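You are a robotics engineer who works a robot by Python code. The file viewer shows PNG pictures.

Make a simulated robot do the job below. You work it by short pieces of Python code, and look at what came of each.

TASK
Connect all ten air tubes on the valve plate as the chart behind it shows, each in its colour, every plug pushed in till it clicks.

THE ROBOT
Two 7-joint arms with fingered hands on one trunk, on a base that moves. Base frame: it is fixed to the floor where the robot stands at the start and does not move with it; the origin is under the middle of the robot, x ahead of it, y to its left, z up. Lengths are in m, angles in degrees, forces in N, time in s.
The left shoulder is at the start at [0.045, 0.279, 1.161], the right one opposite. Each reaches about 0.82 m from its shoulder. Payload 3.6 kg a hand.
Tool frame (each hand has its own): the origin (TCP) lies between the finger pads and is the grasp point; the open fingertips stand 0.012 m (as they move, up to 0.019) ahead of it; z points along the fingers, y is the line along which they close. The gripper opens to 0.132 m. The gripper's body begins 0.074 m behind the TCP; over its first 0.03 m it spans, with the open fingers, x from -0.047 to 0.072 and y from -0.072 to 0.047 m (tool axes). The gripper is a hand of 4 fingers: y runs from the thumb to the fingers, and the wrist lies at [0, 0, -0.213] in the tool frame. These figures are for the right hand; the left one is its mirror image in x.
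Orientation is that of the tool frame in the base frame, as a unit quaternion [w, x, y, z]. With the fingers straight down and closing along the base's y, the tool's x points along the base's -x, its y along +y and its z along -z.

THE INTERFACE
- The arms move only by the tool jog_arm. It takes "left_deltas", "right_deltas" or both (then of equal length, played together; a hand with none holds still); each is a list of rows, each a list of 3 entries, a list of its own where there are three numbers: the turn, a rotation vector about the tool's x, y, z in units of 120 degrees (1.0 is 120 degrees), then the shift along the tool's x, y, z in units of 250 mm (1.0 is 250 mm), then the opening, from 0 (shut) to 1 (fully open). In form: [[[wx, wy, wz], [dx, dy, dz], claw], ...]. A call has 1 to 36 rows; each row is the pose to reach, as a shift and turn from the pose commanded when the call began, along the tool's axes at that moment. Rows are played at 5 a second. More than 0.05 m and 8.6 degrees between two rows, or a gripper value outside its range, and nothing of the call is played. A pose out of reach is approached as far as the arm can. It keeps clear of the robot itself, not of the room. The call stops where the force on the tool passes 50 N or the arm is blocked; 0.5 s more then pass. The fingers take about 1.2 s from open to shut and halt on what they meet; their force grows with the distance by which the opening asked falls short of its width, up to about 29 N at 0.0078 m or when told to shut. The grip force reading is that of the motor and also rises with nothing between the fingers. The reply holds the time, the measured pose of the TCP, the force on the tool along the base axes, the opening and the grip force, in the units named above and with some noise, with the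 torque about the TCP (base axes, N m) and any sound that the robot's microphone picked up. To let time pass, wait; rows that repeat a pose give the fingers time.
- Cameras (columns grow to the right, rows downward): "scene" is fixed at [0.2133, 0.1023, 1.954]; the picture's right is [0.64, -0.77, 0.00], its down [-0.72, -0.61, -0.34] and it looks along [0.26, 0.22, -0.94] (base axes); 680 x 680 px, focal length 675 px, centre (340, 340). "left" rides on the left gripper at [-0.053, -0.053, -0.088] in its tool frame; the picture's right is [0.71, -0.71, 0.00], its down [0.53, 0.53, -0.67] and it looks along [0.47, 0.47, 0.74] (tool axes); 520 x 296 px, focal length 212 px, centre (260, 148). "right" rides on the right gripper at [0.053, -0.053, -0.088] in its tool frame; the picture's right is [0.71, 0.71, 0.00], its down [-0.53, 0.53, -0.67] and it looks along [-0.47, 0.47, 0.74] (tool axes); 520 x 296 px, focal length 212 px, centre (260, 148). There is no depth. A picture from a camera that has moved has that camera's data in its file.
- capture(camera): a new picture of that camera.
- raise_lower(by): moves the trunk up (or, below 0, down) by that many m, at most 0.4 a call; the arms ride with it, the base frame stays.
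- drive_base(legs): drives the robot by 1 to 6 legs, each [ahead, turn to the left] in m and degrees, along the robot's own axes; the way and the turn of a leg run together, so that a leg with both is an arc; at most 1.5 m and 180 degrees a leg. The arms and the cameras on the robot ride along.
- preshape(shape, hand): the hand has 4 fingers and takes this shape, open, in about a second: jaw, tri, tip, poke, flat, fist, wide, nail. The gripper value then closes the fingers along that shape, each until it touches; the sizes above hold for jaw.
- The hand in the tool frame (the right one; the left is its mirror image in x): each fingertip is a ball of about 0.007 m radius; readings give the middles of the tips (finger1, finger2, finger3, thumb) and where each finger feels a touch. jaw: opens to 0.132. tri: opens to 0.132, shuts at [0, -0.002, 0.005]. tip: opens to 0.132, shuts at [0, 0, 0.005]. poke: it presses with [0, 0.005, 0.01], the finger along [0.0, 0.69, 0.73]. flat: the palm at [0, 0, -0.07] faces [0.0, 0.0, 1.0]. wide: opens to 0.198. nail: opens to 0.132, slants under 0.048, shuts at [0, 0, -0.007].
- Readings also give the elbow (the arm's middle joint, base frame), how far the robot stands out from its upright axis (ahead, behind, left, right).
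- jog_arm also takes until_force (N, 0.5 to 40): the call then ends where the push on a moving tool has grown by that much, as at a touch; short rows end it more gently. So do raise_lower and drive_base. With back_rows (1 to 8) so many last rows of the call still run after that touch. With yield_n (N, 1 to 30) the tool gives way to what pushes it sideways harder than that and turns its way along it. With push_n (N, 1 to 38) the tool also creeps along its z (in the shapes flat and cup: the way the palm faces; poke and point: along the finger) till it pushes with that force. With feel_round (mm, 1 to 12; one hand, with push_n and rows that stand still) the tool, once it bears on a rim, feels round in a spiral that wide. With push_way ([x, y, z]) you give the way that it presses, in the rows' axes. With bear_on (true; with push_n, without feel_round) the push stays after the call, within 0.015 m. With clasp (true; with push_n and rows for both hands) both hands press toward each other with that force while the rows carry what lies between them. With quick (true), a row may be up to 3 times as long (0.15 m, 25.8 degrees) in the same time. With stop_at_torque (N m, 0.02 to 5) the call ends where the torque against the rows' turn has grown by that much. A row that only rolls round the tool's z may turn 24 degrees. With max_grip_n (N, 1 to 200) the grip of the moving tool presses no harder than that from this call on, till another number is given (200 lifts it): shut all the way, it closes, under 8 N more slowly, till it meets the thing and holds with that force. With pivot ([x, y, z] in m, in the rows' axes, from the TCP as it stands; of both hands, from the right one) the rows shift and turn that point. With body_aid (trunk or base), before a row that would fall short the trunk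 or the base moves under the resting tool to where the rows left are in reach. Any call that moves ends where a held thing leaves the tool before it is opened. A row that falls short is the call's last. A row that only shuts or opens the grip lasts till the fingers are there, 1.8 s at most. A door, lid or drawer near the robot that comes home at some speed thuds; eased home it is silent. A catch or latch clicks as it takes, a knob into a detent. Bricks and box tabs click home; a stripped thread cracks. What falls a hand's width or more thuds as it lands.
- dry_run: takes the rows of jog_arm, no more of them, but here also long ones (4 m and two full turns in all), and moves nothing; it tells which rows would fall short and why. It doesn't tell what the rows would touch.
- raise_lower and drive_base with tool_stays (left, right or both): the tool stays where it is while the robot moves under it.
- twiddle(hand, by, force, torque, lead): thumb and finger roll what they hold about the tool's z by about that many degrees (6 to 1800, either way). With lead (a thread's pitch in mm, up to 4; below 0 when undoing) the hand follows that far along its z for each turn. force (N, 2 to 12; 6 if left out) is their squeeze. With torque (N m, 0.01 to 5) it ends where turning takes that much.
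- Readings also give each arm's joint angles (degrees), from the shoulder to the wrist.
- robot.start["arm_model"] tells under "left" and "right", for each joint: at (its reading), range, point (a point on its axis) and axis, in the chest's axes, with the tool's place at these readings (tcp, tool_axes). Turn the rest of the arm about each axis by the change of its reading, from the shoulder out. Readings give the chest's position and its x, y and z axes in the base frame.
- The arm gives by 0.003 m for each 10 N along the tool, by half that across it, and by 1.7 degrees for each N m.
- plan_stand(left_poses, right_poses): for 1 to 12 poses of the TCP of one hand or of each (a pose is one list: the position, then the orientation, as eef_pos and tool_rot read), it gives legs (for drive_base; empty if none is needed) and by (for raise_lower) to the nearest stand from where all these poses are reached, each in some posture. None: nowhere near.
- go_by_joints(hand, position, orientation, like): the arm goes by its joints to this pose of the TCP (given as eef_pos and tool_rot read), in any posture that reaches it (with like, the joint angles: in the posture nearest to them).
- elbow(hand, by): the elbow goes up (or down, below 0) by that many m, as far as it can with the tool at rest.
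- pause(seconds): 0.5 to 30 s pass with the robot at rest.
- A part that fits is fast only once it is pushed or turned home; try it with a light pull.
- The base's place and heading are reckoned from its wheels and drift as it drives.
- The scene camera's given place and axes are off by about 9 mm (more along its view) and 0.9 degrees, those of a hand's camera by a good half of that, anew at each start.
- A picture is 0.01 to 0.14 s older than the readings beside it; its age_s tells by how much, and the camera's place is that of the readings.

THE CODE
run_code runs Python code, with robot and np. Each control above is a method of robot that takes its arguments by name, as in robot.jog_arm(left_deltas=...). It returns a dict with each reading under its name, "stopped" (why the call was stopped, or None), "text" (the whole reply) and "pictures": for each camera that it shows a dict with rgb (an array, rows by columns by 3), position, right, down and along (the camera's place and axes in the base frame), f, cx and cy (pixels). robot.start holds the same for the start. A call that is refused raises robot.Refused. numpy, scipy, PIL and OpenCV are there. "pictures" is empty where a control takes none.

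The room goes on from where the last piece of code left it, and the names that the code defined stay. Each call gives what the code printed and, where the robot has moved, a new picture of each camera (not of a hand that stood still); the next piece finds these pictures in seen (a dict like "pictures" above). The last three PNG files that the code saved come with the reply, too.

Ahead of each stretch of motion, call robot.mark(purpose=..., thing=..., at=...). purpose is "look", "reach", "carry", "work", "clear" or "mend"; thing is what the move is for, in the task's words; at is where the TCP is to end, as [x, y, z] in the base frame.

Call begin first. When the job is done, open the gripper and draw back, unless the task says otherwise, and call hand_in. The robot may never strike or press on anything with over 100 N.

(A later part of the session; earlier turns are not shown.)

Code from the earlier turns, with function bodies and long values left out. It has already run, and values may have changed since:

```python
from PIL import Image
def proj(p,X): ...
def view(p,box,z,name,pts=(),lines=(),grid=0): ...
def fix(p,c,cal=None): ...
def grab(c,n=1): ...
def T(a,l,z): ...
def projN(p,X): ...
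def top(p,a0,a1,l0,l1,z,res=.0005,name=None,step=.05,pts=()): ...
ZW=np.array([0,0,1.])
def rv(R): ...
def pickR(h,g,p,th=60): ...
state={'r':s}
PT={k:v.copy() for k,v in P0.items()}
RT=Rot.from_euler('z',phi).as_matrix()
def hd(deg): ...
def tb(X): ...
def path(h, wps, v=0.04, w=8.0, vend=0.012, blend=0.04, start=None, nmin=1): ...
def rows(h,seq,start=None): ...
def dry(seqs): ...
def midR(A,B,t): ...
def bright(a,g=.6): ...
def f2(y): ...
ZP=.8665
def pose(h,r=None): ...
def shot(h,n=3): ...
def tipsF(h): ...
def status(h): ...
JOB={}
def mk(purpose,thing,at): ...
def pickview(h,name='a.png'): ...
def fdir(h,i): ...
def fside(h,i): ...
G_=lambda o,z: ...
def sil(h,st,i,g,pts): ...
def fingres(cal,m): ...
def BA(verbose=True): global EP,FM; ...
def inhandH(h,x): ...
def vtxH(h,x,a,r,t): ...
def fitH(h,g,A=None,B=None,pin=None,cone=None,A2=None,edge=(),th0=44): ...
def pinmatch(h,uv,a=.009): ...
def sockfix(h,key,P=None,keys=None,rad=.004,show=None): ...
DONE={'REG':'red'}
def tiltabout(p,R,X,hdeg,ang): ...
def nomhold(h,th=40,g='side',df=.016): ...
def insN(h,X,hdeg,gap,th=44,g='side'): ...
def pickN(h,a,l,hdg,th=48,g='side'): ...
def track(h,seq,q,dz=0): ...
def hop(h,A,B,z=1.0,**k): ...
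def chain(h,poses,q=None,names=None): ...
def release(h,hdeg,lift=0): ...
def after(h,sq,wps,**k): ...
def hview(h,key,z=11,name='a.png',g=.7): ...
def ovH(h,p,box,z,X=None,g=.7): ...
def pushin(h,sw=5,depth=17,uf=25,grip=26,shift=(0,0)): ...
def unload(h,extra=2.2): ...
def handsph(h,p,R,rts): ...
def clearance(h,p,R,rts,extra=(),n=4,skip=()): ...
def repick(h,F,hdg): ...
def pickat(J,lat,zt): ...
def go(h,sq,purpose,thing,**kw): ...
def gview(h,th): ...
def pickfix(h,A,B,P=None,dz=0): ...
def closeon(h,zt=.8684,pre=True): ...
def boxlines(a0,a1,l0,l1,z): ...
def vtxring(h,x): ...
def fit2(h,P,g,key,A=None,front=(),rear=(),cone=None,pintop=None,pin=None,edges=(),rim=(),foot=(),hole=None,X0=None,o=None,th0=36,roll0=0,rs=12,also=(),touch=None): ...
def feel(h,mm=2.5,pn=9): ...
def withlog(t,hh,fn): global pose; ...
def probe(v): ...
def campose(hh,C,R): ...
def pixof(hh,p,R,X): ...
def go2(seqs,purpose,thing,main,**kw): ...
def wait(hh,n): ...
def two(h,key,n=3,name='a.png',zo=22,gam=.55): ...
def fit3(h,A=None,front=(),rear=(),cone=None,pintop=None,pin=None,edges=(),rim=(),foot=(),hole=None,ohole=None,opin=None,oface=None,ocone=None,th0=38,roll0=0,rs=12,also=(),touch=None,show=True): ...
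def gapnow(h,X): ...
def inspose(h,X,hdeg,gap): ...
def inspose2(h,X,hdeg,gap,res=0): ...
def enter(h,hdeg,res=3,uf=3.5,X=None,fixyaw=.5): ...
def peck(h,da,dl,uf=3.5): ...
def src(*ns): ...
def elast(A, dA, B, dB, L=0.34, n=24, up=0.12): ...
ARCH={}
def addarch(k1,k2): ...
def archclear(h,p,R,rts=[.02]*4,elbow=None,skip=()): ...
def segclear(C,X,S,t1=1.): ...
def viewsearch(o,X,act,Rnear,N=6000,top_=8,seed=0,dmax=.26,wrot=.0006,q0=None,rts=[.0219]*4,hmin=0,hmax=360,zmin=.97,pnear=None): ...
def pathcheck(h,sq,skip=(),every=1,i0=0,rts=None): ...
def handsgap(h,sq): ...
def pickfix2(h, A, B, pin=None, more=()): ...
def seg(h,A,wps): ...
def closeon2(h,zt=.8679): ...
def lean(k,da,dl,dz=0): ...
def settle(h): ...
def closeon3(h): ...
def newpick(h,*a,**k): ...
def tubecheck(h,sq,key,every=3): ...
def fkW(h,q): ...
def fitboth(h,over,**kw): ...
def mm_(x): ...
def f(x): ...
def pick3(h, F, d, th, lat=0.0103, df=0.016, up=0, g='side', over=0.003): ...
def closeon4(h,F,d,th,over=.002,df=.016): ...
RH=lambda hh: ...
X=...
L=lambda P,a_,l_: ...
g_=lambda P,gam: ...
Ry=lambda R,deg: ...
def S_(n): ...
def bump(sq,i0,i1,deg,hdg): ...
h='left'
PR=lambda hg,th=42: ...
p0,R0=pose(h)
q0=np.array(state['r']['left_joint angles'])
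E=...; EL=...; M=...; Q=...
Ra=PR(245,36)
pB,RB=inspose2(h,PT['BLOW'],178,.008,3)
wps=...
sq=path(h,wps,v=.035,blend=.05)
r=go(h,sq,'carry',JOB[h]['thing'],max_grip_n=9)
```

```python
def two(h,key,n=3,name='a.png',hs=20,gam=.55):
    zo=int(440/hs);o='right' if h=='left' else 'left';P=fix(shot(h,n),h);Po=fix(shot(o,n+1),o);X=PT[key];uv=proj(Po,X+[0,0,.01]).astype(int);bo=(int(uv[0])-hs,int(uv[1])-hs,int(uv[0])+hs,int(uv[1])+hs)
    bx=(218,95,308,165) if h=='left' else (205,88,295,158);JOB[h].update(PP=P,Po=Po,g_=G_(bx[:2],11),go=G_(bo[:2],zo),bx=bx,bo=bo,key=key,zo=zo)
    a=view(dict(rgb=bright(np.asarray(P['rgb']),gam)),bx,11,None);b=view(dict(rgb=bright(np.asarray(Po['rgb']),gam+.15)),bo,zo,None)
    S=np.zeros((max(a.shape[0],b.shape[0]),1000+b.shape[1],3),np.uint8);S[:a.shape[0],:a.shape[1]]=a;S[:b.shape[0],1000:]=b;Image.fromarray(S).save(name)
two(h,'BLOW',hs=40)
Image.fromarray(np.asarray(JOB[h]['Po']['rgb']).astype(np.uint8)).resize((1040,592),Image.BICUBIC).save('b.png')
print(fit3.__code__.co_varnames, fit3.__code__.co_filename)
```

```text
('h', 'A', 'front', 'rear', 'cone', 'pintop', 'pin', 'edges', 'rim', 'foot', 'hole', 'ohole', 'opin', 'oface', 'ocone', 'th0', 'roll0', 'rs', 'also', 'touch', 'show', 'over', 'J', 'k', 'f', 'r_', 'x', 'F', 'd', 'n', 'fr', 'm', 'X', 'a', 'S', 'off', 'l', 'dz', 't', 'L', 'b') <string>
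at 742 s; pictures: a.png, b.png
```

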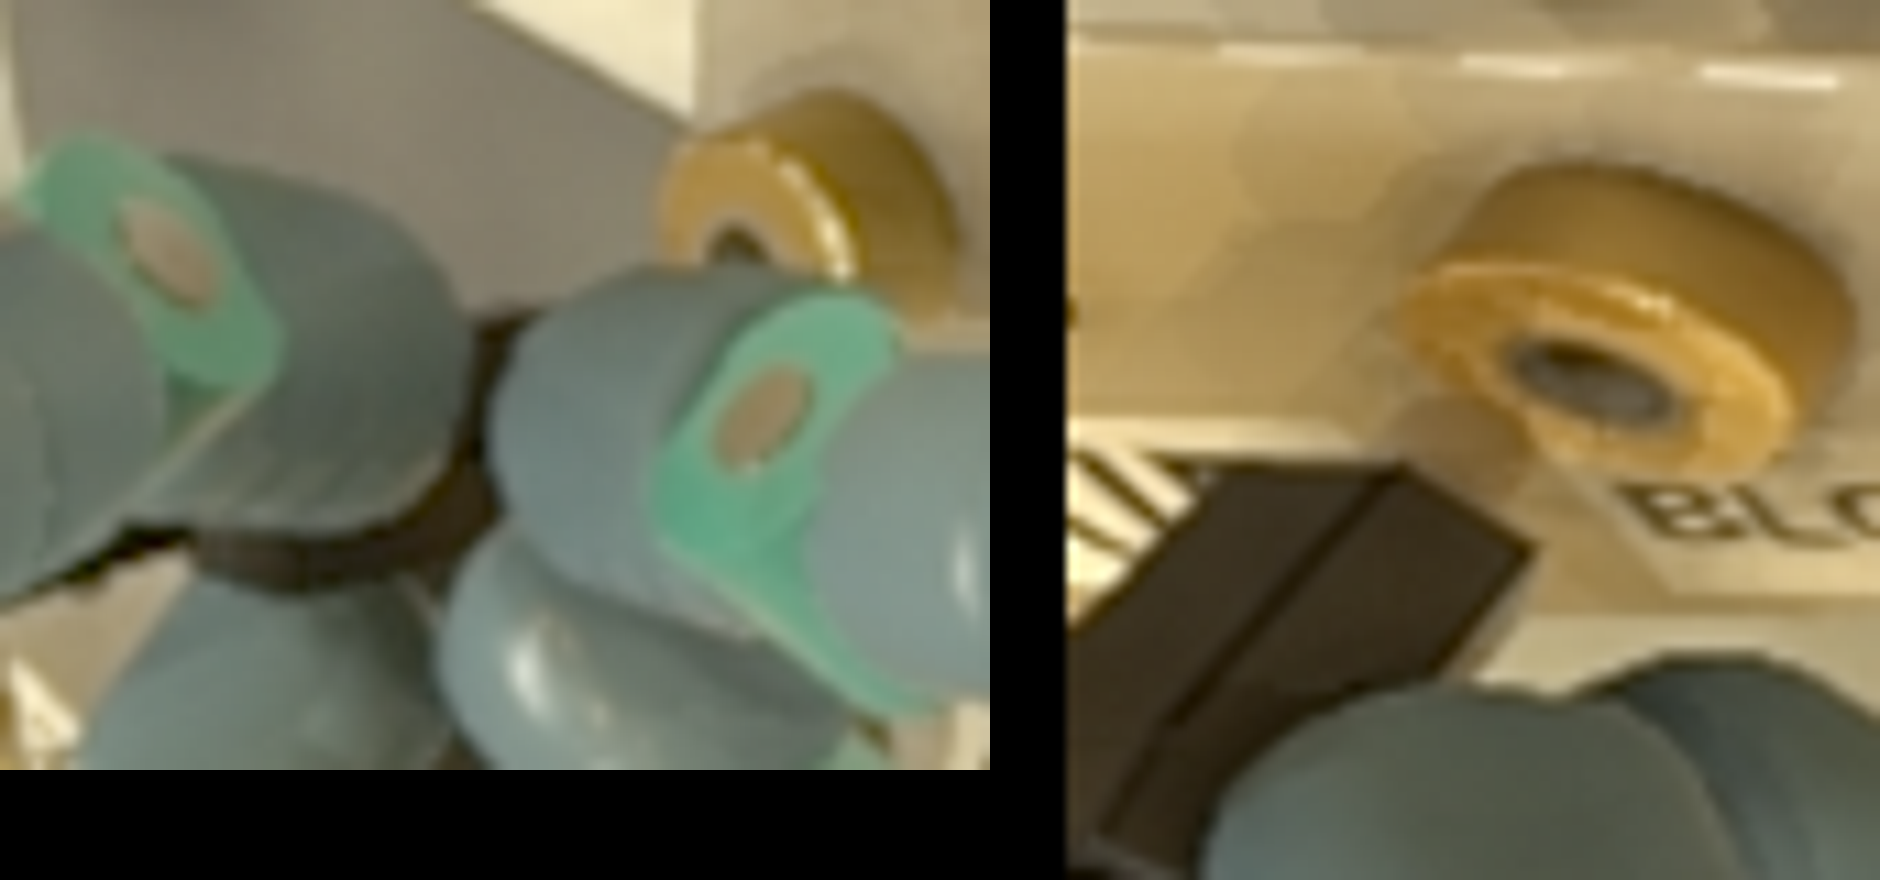

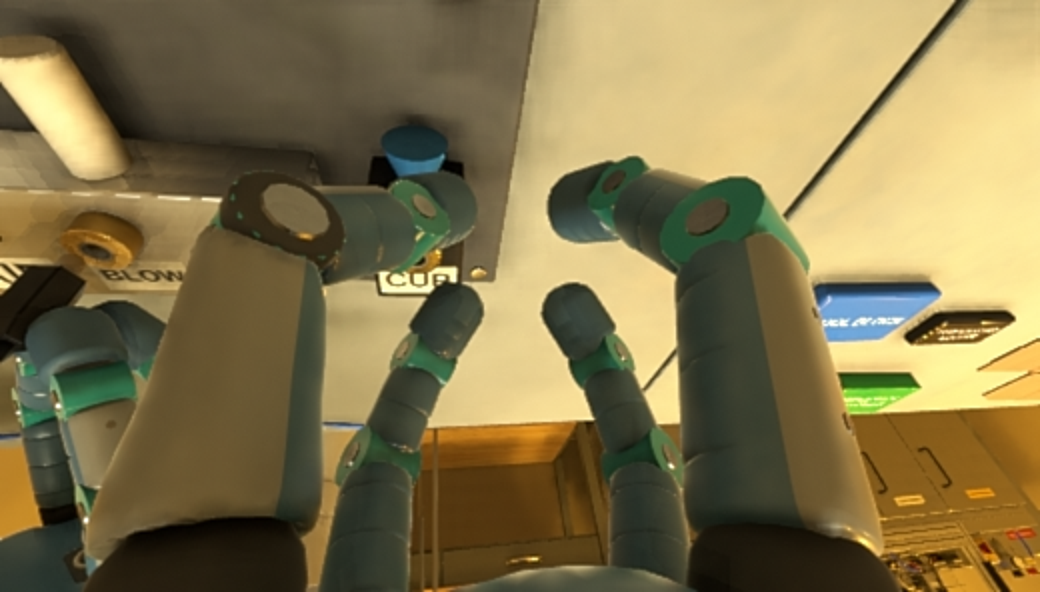

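```python
o=fitboth(h,[(215,465),(405,468),(535,548)],A=(315,596),edges=[(60,(400,574))],front=[(180,(535,305))],rim=[(660,215),(680,155),(742,136),(808,185),(848,262)],foot=[(830,90),(900,128),(945,200),(958,260)],ohole=(592,383),opin=(455,452),th0=33)
```

```text
theta 32.4 u 3.0 z 16.4 w 1.4 (tips 0.9) roll 20.1 yaw 0.7 | pinch 17.1 behind the face, 3.8 over the axis socket [-1.7 -0.7  3.4] rms 0.75 max 1.7
pin tip - hole (mm) [0.4 3.5 2.8] tilt 5.6 top leans [ 0.1  -0.02]
theta 33.6 u 2.7 z 17.4 w 1.1 (tips 0.9) roll -3.1 yaw 3.3 | pinch 17.5 behind the face, 4.5 over the axis socket [-1.2 -0.2  2.9] rms 1.22 max 4.0
pin tip - hole (mm) [1. 3. 3.] tilt 5.5 top leans [ 0.07 -0.06]
at 742 s; pictures: a.png
```

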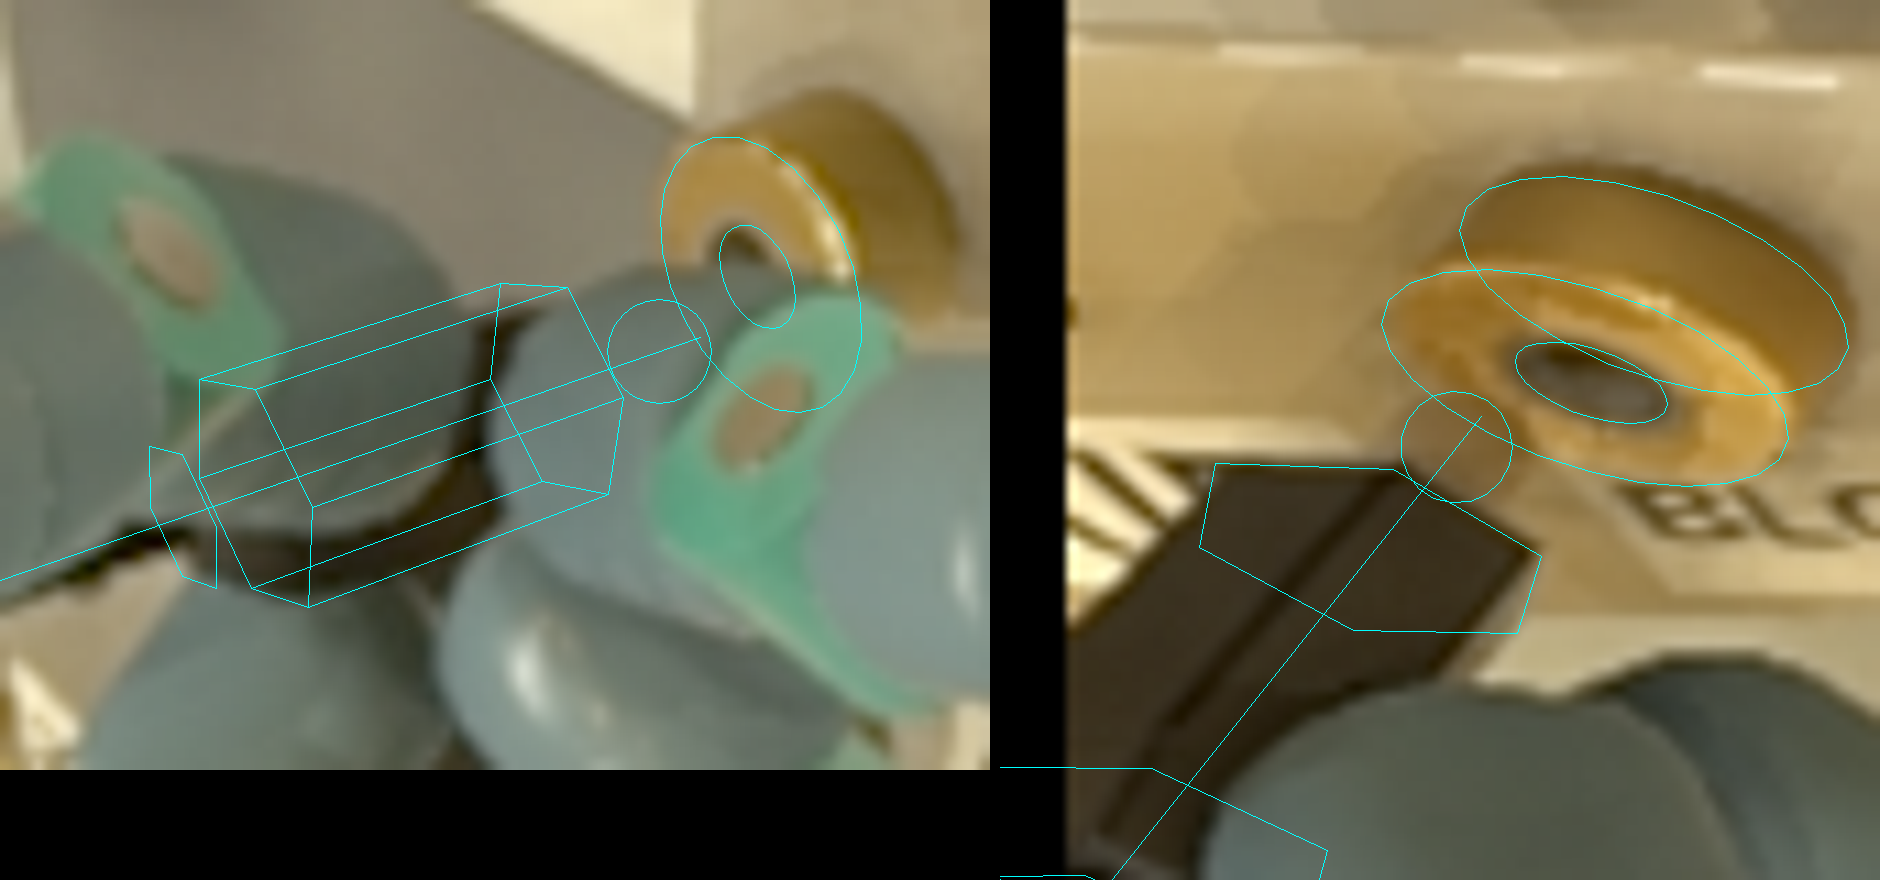

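```python
o=fitboth(h,[(215,465),(405,468),(535,548)],A=(315,598),edges=[(60,(400,574)),(180,(495,316))],rim=[(660,215),(680,155),(742,136),(808,185),(848,262)],foot=[(830,90),(900,128),(945,200),(958,260)],ohole=(592,383),opin=(458,452),th0=33)
r=enter(h,178,res=4)
```

```text
theta 33.7 u 3.1 z 17.3 w 1.2 (tips 0.9) roll 0.5 yaw 3.5 | pinch 17.8 behind the face, 4.1 over the axis socket [-1.  -0.3  2.7] rms 0.50 max 1.3
pin tip - hole (mm) [0.5 3.2 2.9] tilt 5.6 top leans [ 0.07 -0.07]
theta 32.2 u 3.5 z 17.4 w 1.4 (tips 0.9) roll -2.1 yaw 4.3 | pinch 18.0 behind the face, 4.5 over the axis socket [-1.1 -0.4  2.8] rms 0.79 max 2.2
pin tip - hole (mm) [0.3 3.6 2.4] tilt 7.2 top leans [ 0.1  -0.08]
  >> stopped in row 7 (left hand): the force on the tool changed by as much as was asked; the commanded pose now lies on the row's line, as far along as the tool got
t744.0 left tcp [0.6691 0.0266 0.9286] F [-0.2 -0.   0.4] w 0.0198 g 8.8 q [  88   -3 -113   82 -146   78   -4] elb [0.52 0.25 1.24] left extent 0.455
   tips [[-12.8, 0.0, 4.0], [0.8, 14.5, 4.0], [4.6, 0.2, 0.1], [0.2, -9.2, 1.2]] z [933.8 933.8 925.9 922.7] touch [[-12, 3, 8], [-4, 12, 8], None, None]
pin tip - hole (mm) [ 1.2 -0.6 -4.4] tilt 4.7 top leans [ 0.07 -0.05]
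at 744 s; pictures: scene, left, a.png
```

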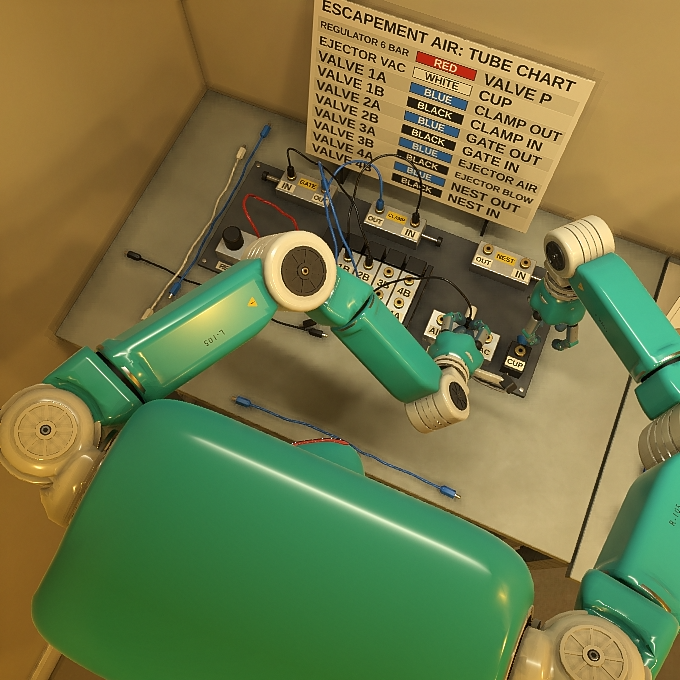

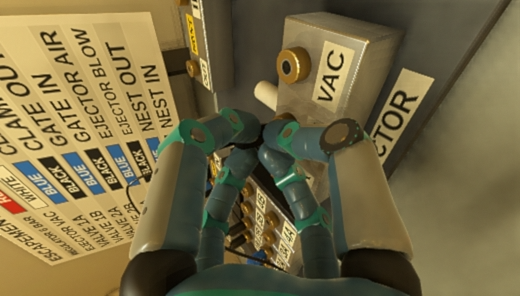

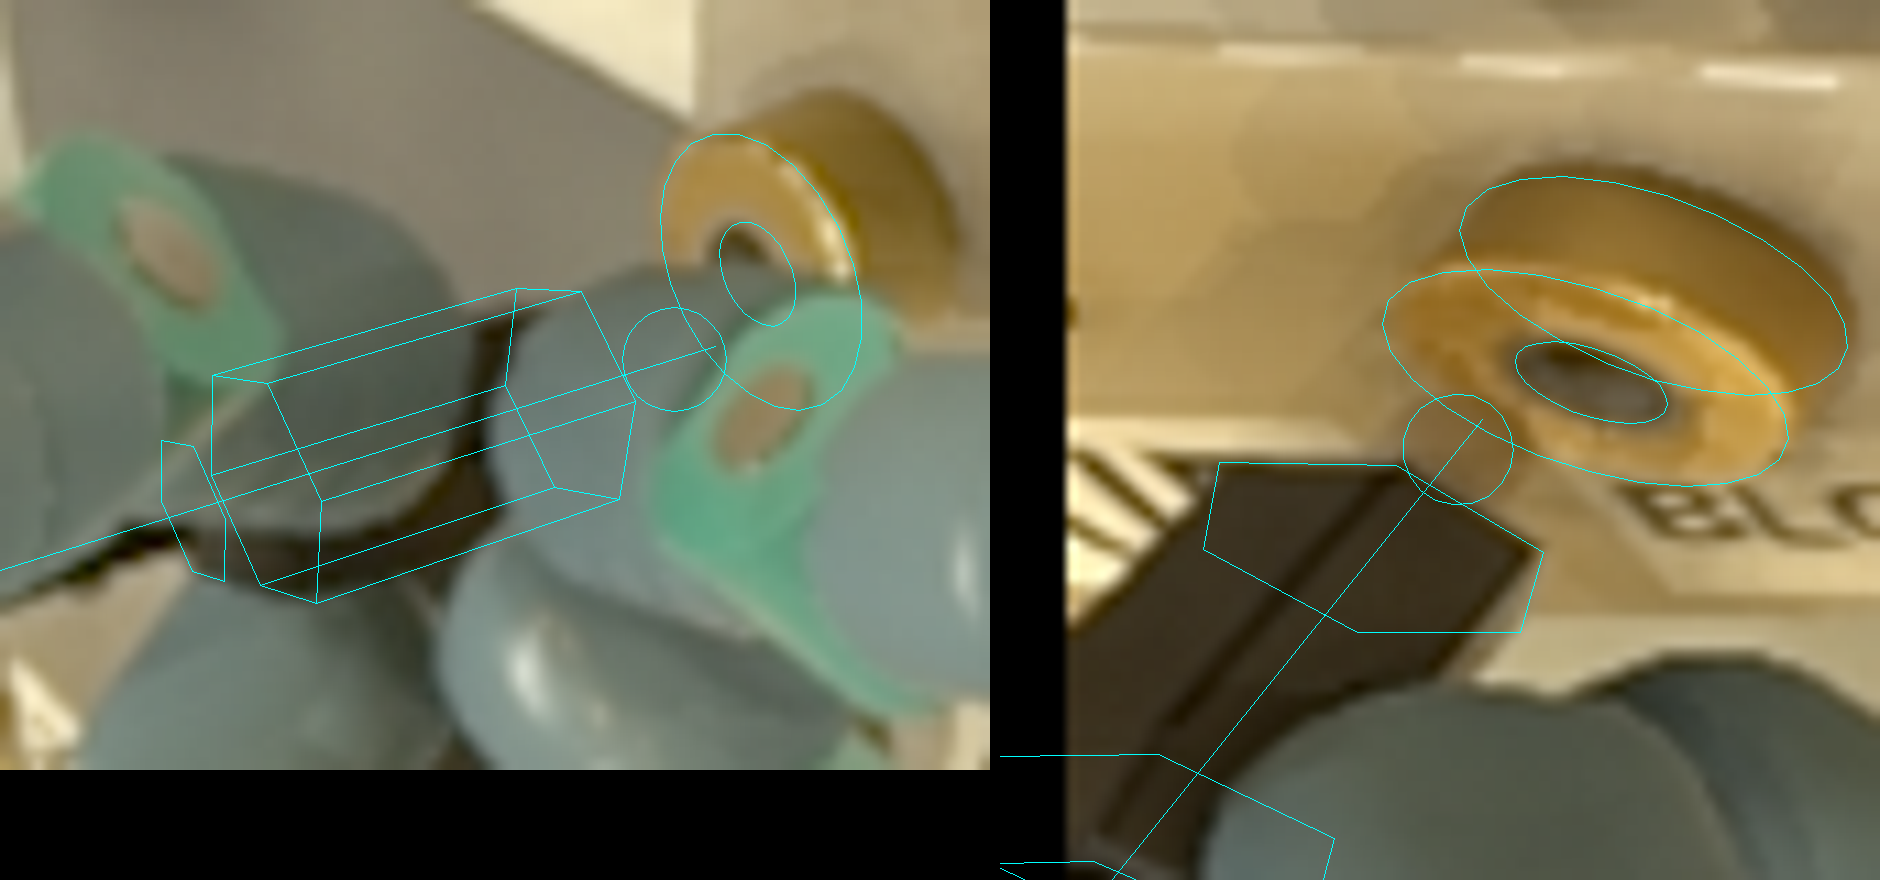

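```python
def peek(h,key,hs=40,name='a.png'):
    o='right' if h=='left' else 'left';Po=fix(shot(o,3),o);uv=proj(Po,PT[key]+[0,0,.008]).astype(int);bo=(int(uv[0])-hs,int(uv[1])-hs,int(uv[0])+hs,int(uv[1])+hs)
    view(dict(rgb=bright(np.asarray(Po['rgb']),.7)),bo,int(400/hs),name)
peek(h,'BLOW')
```

```text
at 747 s; pictures: a.png
```

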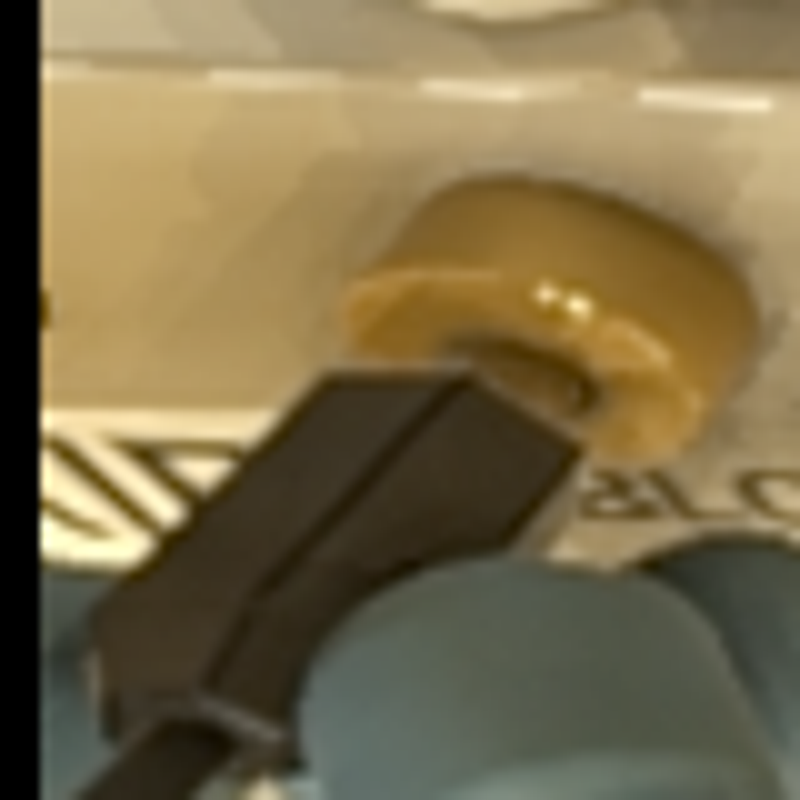

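```python
r=pushin(h,sw=4,depth=16.5)
if r.get('heard') and 'snap' in str(r.get('heard')):
    DONE['BLOW']='black';unload(h)
peek(h,'BLOW')
```

```text
>> heard snap
t750.4 left tcp [0.668  0.0269 0.9204] F [ 1.4  1.4 17.9] w 0.0192 g 25.9 q [  88   -3 -112   81 -144   76   -6] elb [0.53 0.25 1.23] left extent 0.455
   tips [[-12.0, 0.2, 2.8], [-0.2, 12.5, 4.0], [-0.1, 0.2, -3.1], [0.5, -6.5, -0.1]] z [925.6 924.6 922.5 916.7] touch [[-11, 3, 8], [-2, 12, 8], None, None]
pin tip - hole (mm) [ -1.   -0.4 -13.1] tilt 7.3 top leans [ 0.12 -0.04]
t751.6 left tcp [0.6663 0.0273 0.9217] F [ 2.2  0.1 -4.2] w 0.019 g 26.0 q [  88   -2 -111   82 -144   75   -6] elb [0.53 0.26 1.23] left extent 0.454
   tips [[-12.0, 0.2, 2.8], [-0.2, 12.5, 4.0], [-0.1, 0.2, -3.1], [0.5, -6.5, -0.1]] z [926.8 925.8 923.9 918.1] touch [[-12, 4, 8], [-2, 12, 8], None, None]
at 753 s; pictures: scene, left, a.png
```

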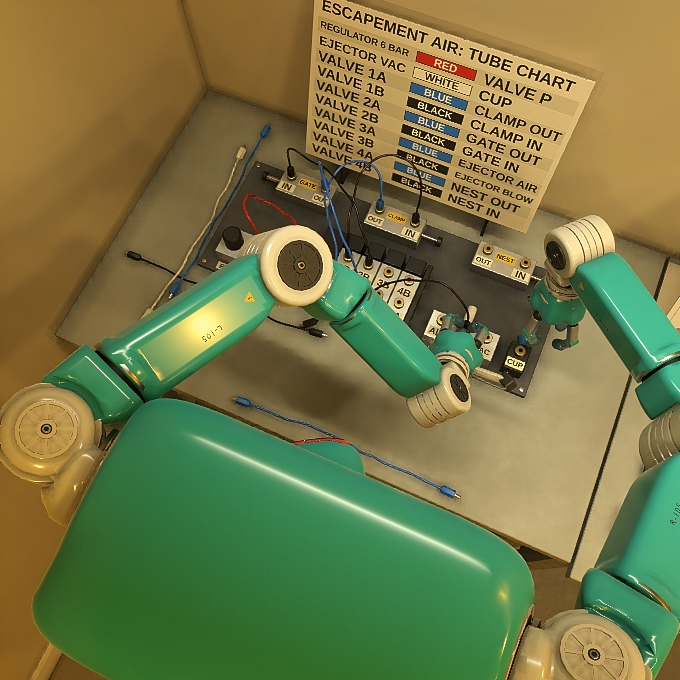

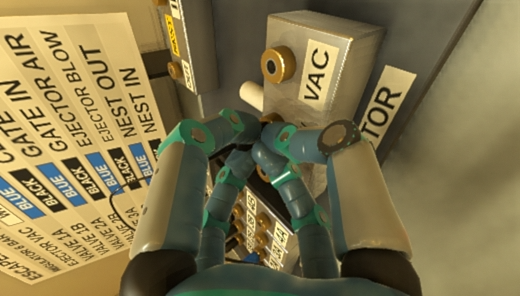

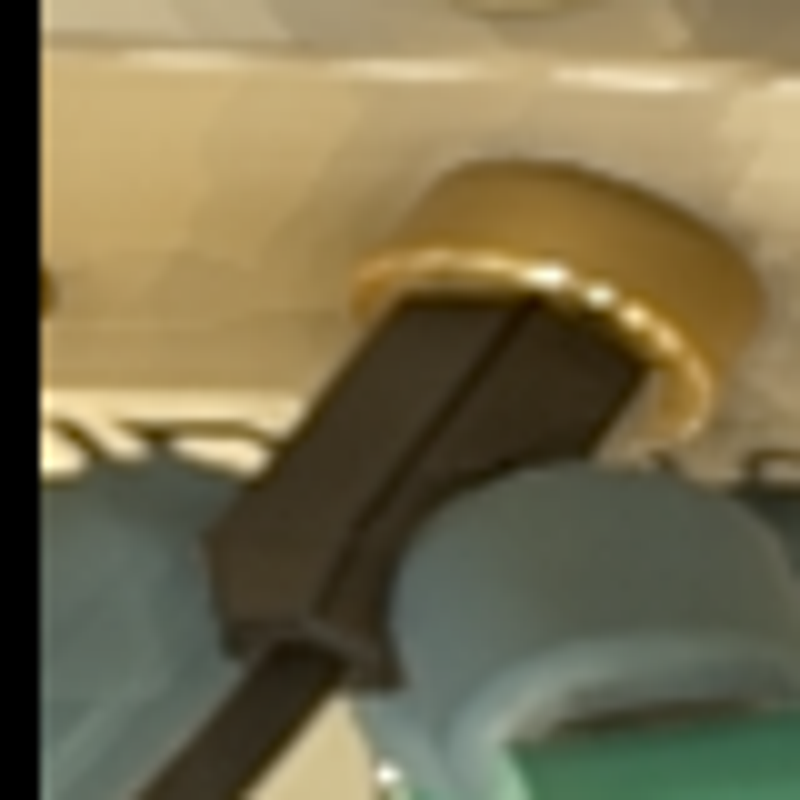

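```python
sc=fix(grab('scene',4),'scene');im=top(sc,.52,.70,.17,.41,ZP,res=.0002,step=.02);Image.fromarray(bright(im,.7)).save('a.png')
view(dict(rgb=bright(np.asarray(sc['rgb']),.7)),(270,280,370,360),10,'b.png')
```

```text
at 755 s; pictures: a.png, b.png
```

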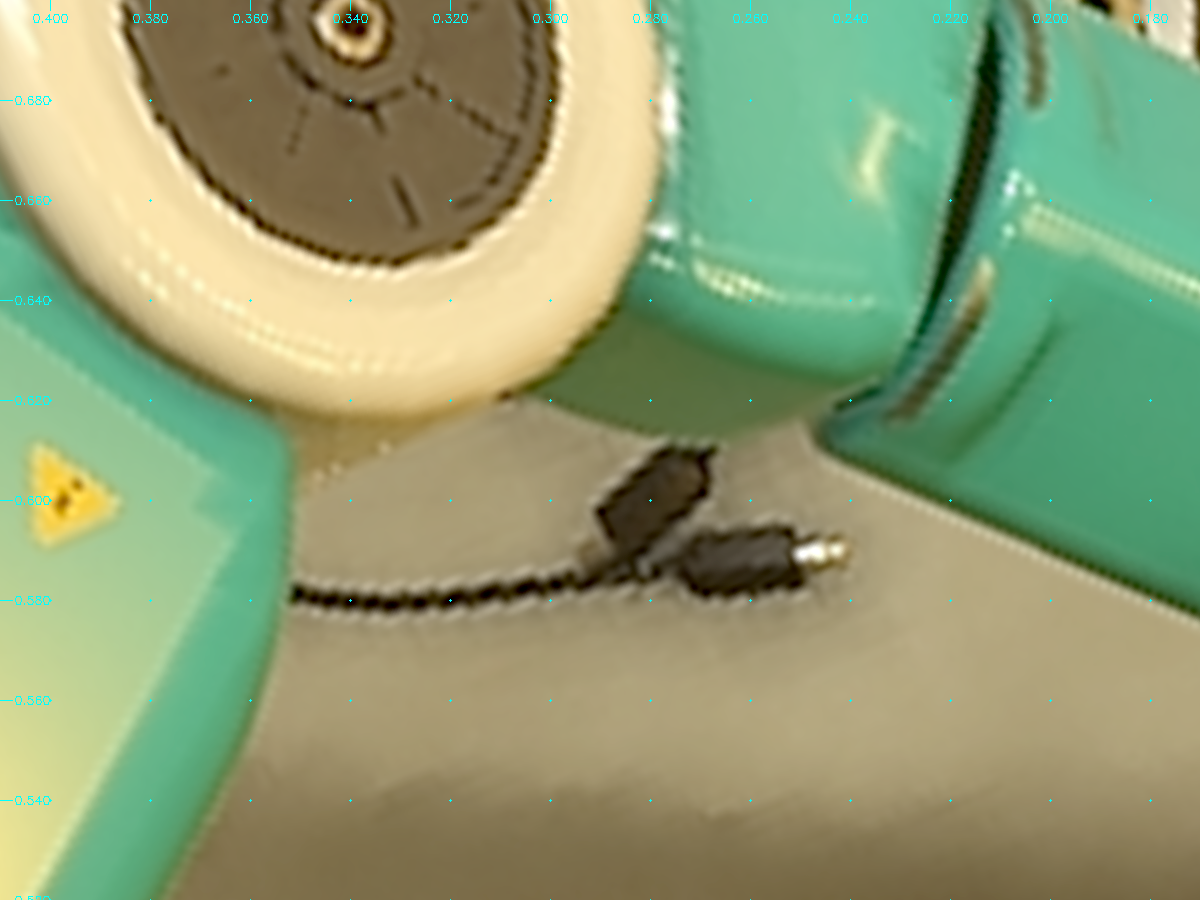

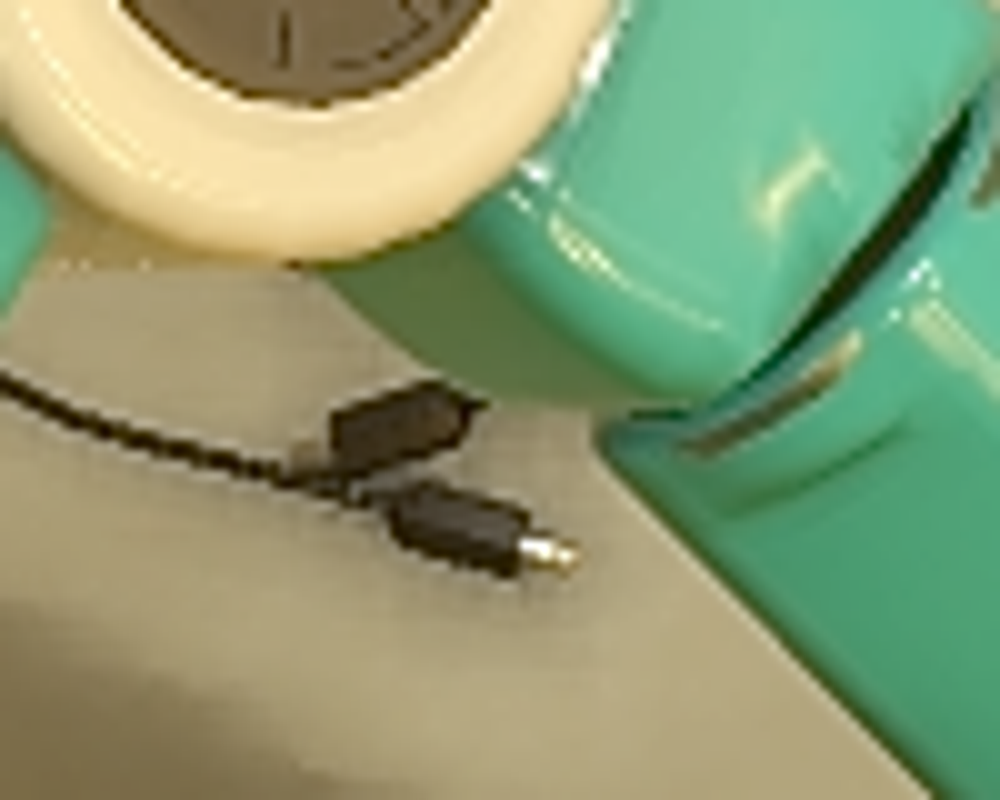

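```python
def tilted(hdg,tau):return np.cos(np.radians(tau))*hd(hdg)-np.sin(np.radians(tau))*ZW
Ftr=T(.591,.286,.869);dtr=tilted(123,22)
ARCH['BLOW','tr']=elast(PT['BLOW']+[0,0,.0237],ZW,Ftr-dtr*.0237,-dtr);X=ARCH['BLOW','tr'];print(tb(X)[::2].round(3) if True else 0)
view(dict(rgb=bright(np.asarray(sc['rgb']),.7)),(270,240,520,380),5,'b.png',lines=[projN(sc,X)[0]])
def leanR(h,hdeg,ang):
    # hand leaning (wrist) toward hdeg by ang from upright, rolled as at a socket
    return pickR(h,'side',hd(hdeg),-ang)
p0,R0=pose(h);q0=np.array(state['r']['left_joint angles'])
print(np.degrees(np.linalg.norm(rv(R0.T@leanR(h,178,55)))))
sq=after(h,release(h,178),[(T(.56,.09,.985),leanR(h,178,40),.028),(T(.545,.20,.975),leanR(h,178,30),.024),(T(.555,.295,.95),leanR(h,178,28),.02)],v=.04)
Q,E,EL,M=track(h,sq,q0)
for i,(p,R,w) in enumerate(sq): print(i,tb(p).round(3),Q[i].round(),M[i].min().round(),EL[i].round(3),E[i].round(4))
pathcheck(h,sq,i0=4);print(robot.dry_run(left_deltas=rows(h,sq))['text'].split('\n')[0][:200])
```

```text
Traceback (most recent call last):
  File "code262", line 3, in <module>
    ARCH['BLOW','tr']=elast(PT['BLOW']+[0,0,.0237],ZW,Ftr-dtr*.0237,-dtr);X=ARCH['BLOW','tr'];print(tb(X)[::2].round(3) if True else 0)
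                                                                                                    ~~^^^
  File "code13", line 4, in tb
    def tb(X): return RT.T@np.array(X)
                      ~~~~^~~~~~~~~~~~
ValueError: matmul: Input operand 1 has a mismatch in its core dimension 0, with gufunc signature (n?,k),(k,m?)->(n?,m?) (size 25 is different from 3)
at 755 s; pictures: none, as the robot has not moved
```

```python
print((X@RT)[::2].round(3))
view(dict(rgb=bright(np.asarray(sc['rgb']),.7)),(270,240,520,380),5,'b.png',lines=[projN(sc,X)[0]])
def leanR(h,hdeg,ang):
    # hand leaning (wrist) toward hdeg by ang from upright, rolled as at a socket
    return pickR(h,'side',hd(hdeg),-ang)
p0,R0=pose(h);q0=np.array(state['r']['left_joint angles'])
print(np.degrees(np.linalg.norm(rv(R0.T@leanR(h,178,55)))))
sq=after(h,release(h,178),[(T(.56,.09,.985),leanR(h,178,40),.028),(T(.545,.20,.975),leanR(h,178,30),.024),(T(.555,.295,.95),leanR(h,178,28),.02)],v=.04)
Q,E,EL,M=track(h,sq,q0)
for i,(p,R,w) in enumerate(sq): print(i,tb(p).round(3),Q[i].round(),M[i].min().round(),EL[i].round(3),E[i].round(4))
pathcheck(h,sq,i0=4);print(robot.dry_run(left_deltas=rows(h,sq))['text'].split('\n')[0][:200])
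```

```text
[[0.68  0.029 0.93 ]
 [0.68  0.036 0.957]
 [0.678 0.051 0.981]
 [0.674 0.074 0.997]
 [0.669 0.101 1.004]
 [0.664 0.129 1.   ]
 [0.658 0.154 0.989]
 [0.651 0.176 0.973]
 [0.644 0.195 0.953]
 [0.636 0.212 0.932]
 [0.627 0.229 0.912]
 [0.616 0.247 0.893]
 [0.603 0.268 0.878]]
6.255667861025808
0 [0.666 0.027 0.925] [  88.   -2. -111.   82. -144.   76.   -6.] 20.0 [0.527 0.257 1.236] 0.0
1 [0.663 0.027 0.929] [  89.   -2. -110.   83. -143.   76.   -6.] 21.0 [0.528 0.258 1.239] 0.0
2 [0.654 0.028 0.937] [  90.   -1. -110.   86. -143.   78.   -5.] 21.0 [0.529 0.258 1.246] 0.0
3 [0.64  0.028 0.952] [  92.   -1. -109.   90. -141.   81.   -3.] 22.0 [0.531 0.256 1.259] 0.0
4 [0.626 0.029 0.974] [  96.    0. -108.   95. -138.   83.   -1.] 23.0 [0.531 0.254 1.28 ] 0.0
5 [0.609 0.044 0.977] [  97.    3. -108.  101. -137.   83.   -0.] 26.0 [0.536 0.265 1.29 ] 0.0
6 [0.584 0.068 0.981] [  99.    6. -108.  110. -134.   83.    2.] 29.0 [0.541 0.28  1.307] 0.0
7 [0.56  0.098 0.984] [ 101.   11. -109.  118. -133.   81.    4.] 26.0 [0.545 0.299 1.324] 0.0
8 [0.554 0.136 0.981] [ 101.   17. -111.  125. -133.   78.    5.] 19.0 [0.55  0.331 1.335] 0.0
9 [0.548 0.175 0.977] [ 101.   24. -115.  130. -135.   74.    5.] 14.0 [0.551 0.366 1.345] 0.0
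10 [0.546 0.212 0.972] [ 100.   30. -118.  134. -138.   70.    3.] 10.0 [0.549 0.402 1.35 ] 0.0
11 [0.549 0.242 0.964] [  99.   35. -122.  136. -143.   68.    2.] 8.0 [0.545 0.432 1.348] 0.0
12 [0.552 0.266 0.958] [  98.   39. -125.  136. -146.   66.    1.] 8.0 [0.539 0.456 1.347] 0.0
13 [0.554 0.284 0.953] [  96.   43. -126.  137. -149.   65.   -2.] 7.0 [0.533 0.48  1.342] 0.0
14 [0.555 0.295 0.95 ] [  94.   46. -125.  137. -150.   65.   -5.] 7.0 [0.526 0.498 1.336] 0.0
left 15 rows; err 0.0000 margin 7 elbow l 0.25..0.50 [(30, 'BLOW-tr', 'f2.0.0', 4), (54.6, 'BLOW', 'f3.0.0', 4), (58.6, 'ejector', 'f3.0.0', 4), (70.7, 'VAC', 'f4.0.0', 4), (72.9, 'table', 'f3.0.0', 14), (83.4, 'AIR', 'f3.0.0', 5)]
every row is in reach
at 758 s; pictures: scene, b.png
```

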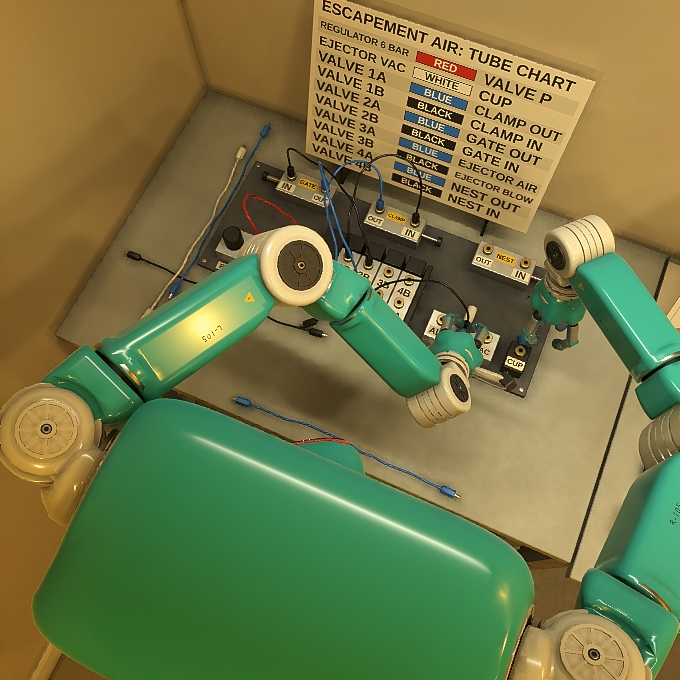

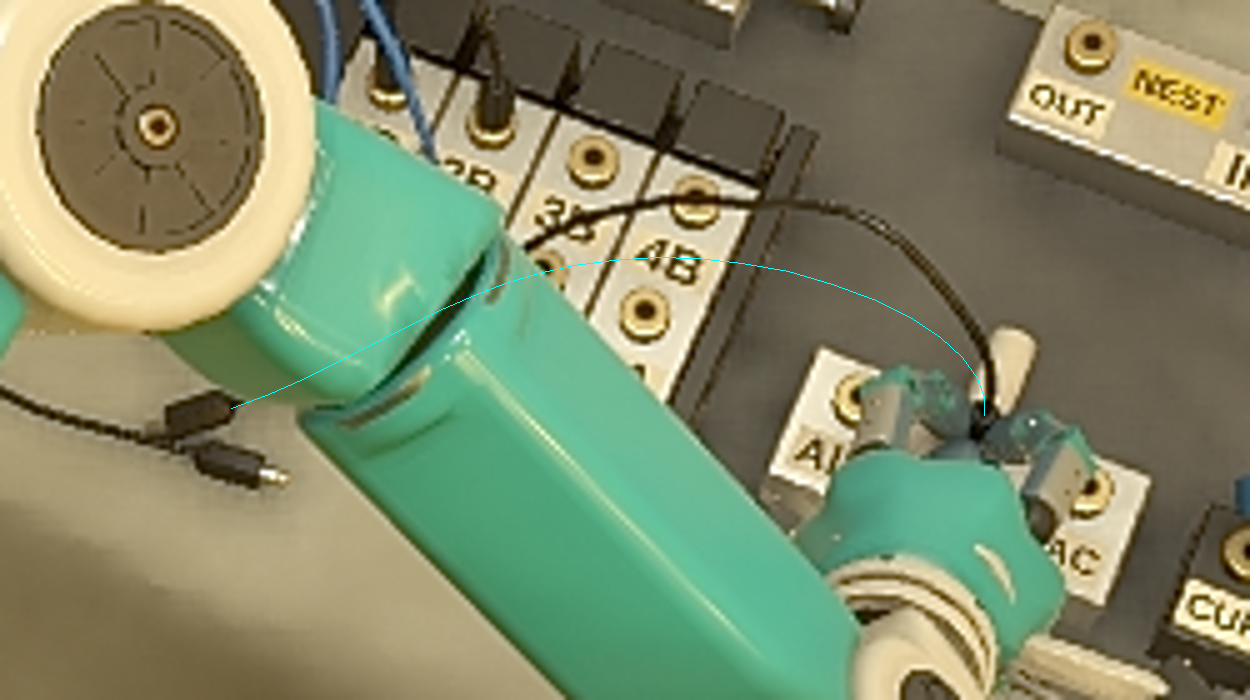

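```python
sq=after(h,release(h,178),[(T(.565,.09,.985),leanR(h,178,36),.028),(T(.553,.20,.975),leanR(h,178,22),.024),(T(.565,.30,.945),leanR(h,178,14),.02)],v=.04)
pathcheck(h,sq,i0=4)
r=go(h,sq,'clear','black tube plug at EJECTOR BLOW',max_grip_n=7)
P=fix(shot(h,4),h);Image.fromarray(bright(np.asarray(P['rgb']),.7)).resize((1560,888),Image.BICUBIC).save('a.png')
sc=fix(grab('scene',4),'scene');im=top(sc,.52,.70,.17,.41,ZP,res=.0002,step=.02);Image.fromarray(bright(im,.7)).save('b.png')
```

```text
left 15 rows; err 0.0000 margin 14 elbow l 0.25..0.51 [(30, 'BLOW-tr', 'f2.0.0', 4), (54.6, 'BLOW', 'f3.0.0', 4), (58.6, 'ejector', 'f3.0.0', 4), (70.2, 'table', 'f3.0.0', 14), (70.7, 'VAC', 'f4.0.0', 4), (74.4, 'valve', 'f2.0.0', 14)]
rows 15 err 0.0 margins [ 68.  21.  24.  15.  20.  32. 147.] elbow l 0.254 0.505
t763.2 left tcp [0.5665 0.2994 0.9479] F [-0.8  0.5 -0.1] w 0.0199 g 0.0 q [  91   53 -115  129 -124   56  -31] elb [0.51 0.53 1.33] left extent 0.605
   tips [[-16.8, -0.4, 5.5], [0.1, 16.4, 5.4], [17.6, -0.2, 6.3], [-0.1, -16.9, 5.5]] z [945.4 945.5 938.8 939.7] touch []
at 763 s; pictures: scene, left, a.png, b.png
```

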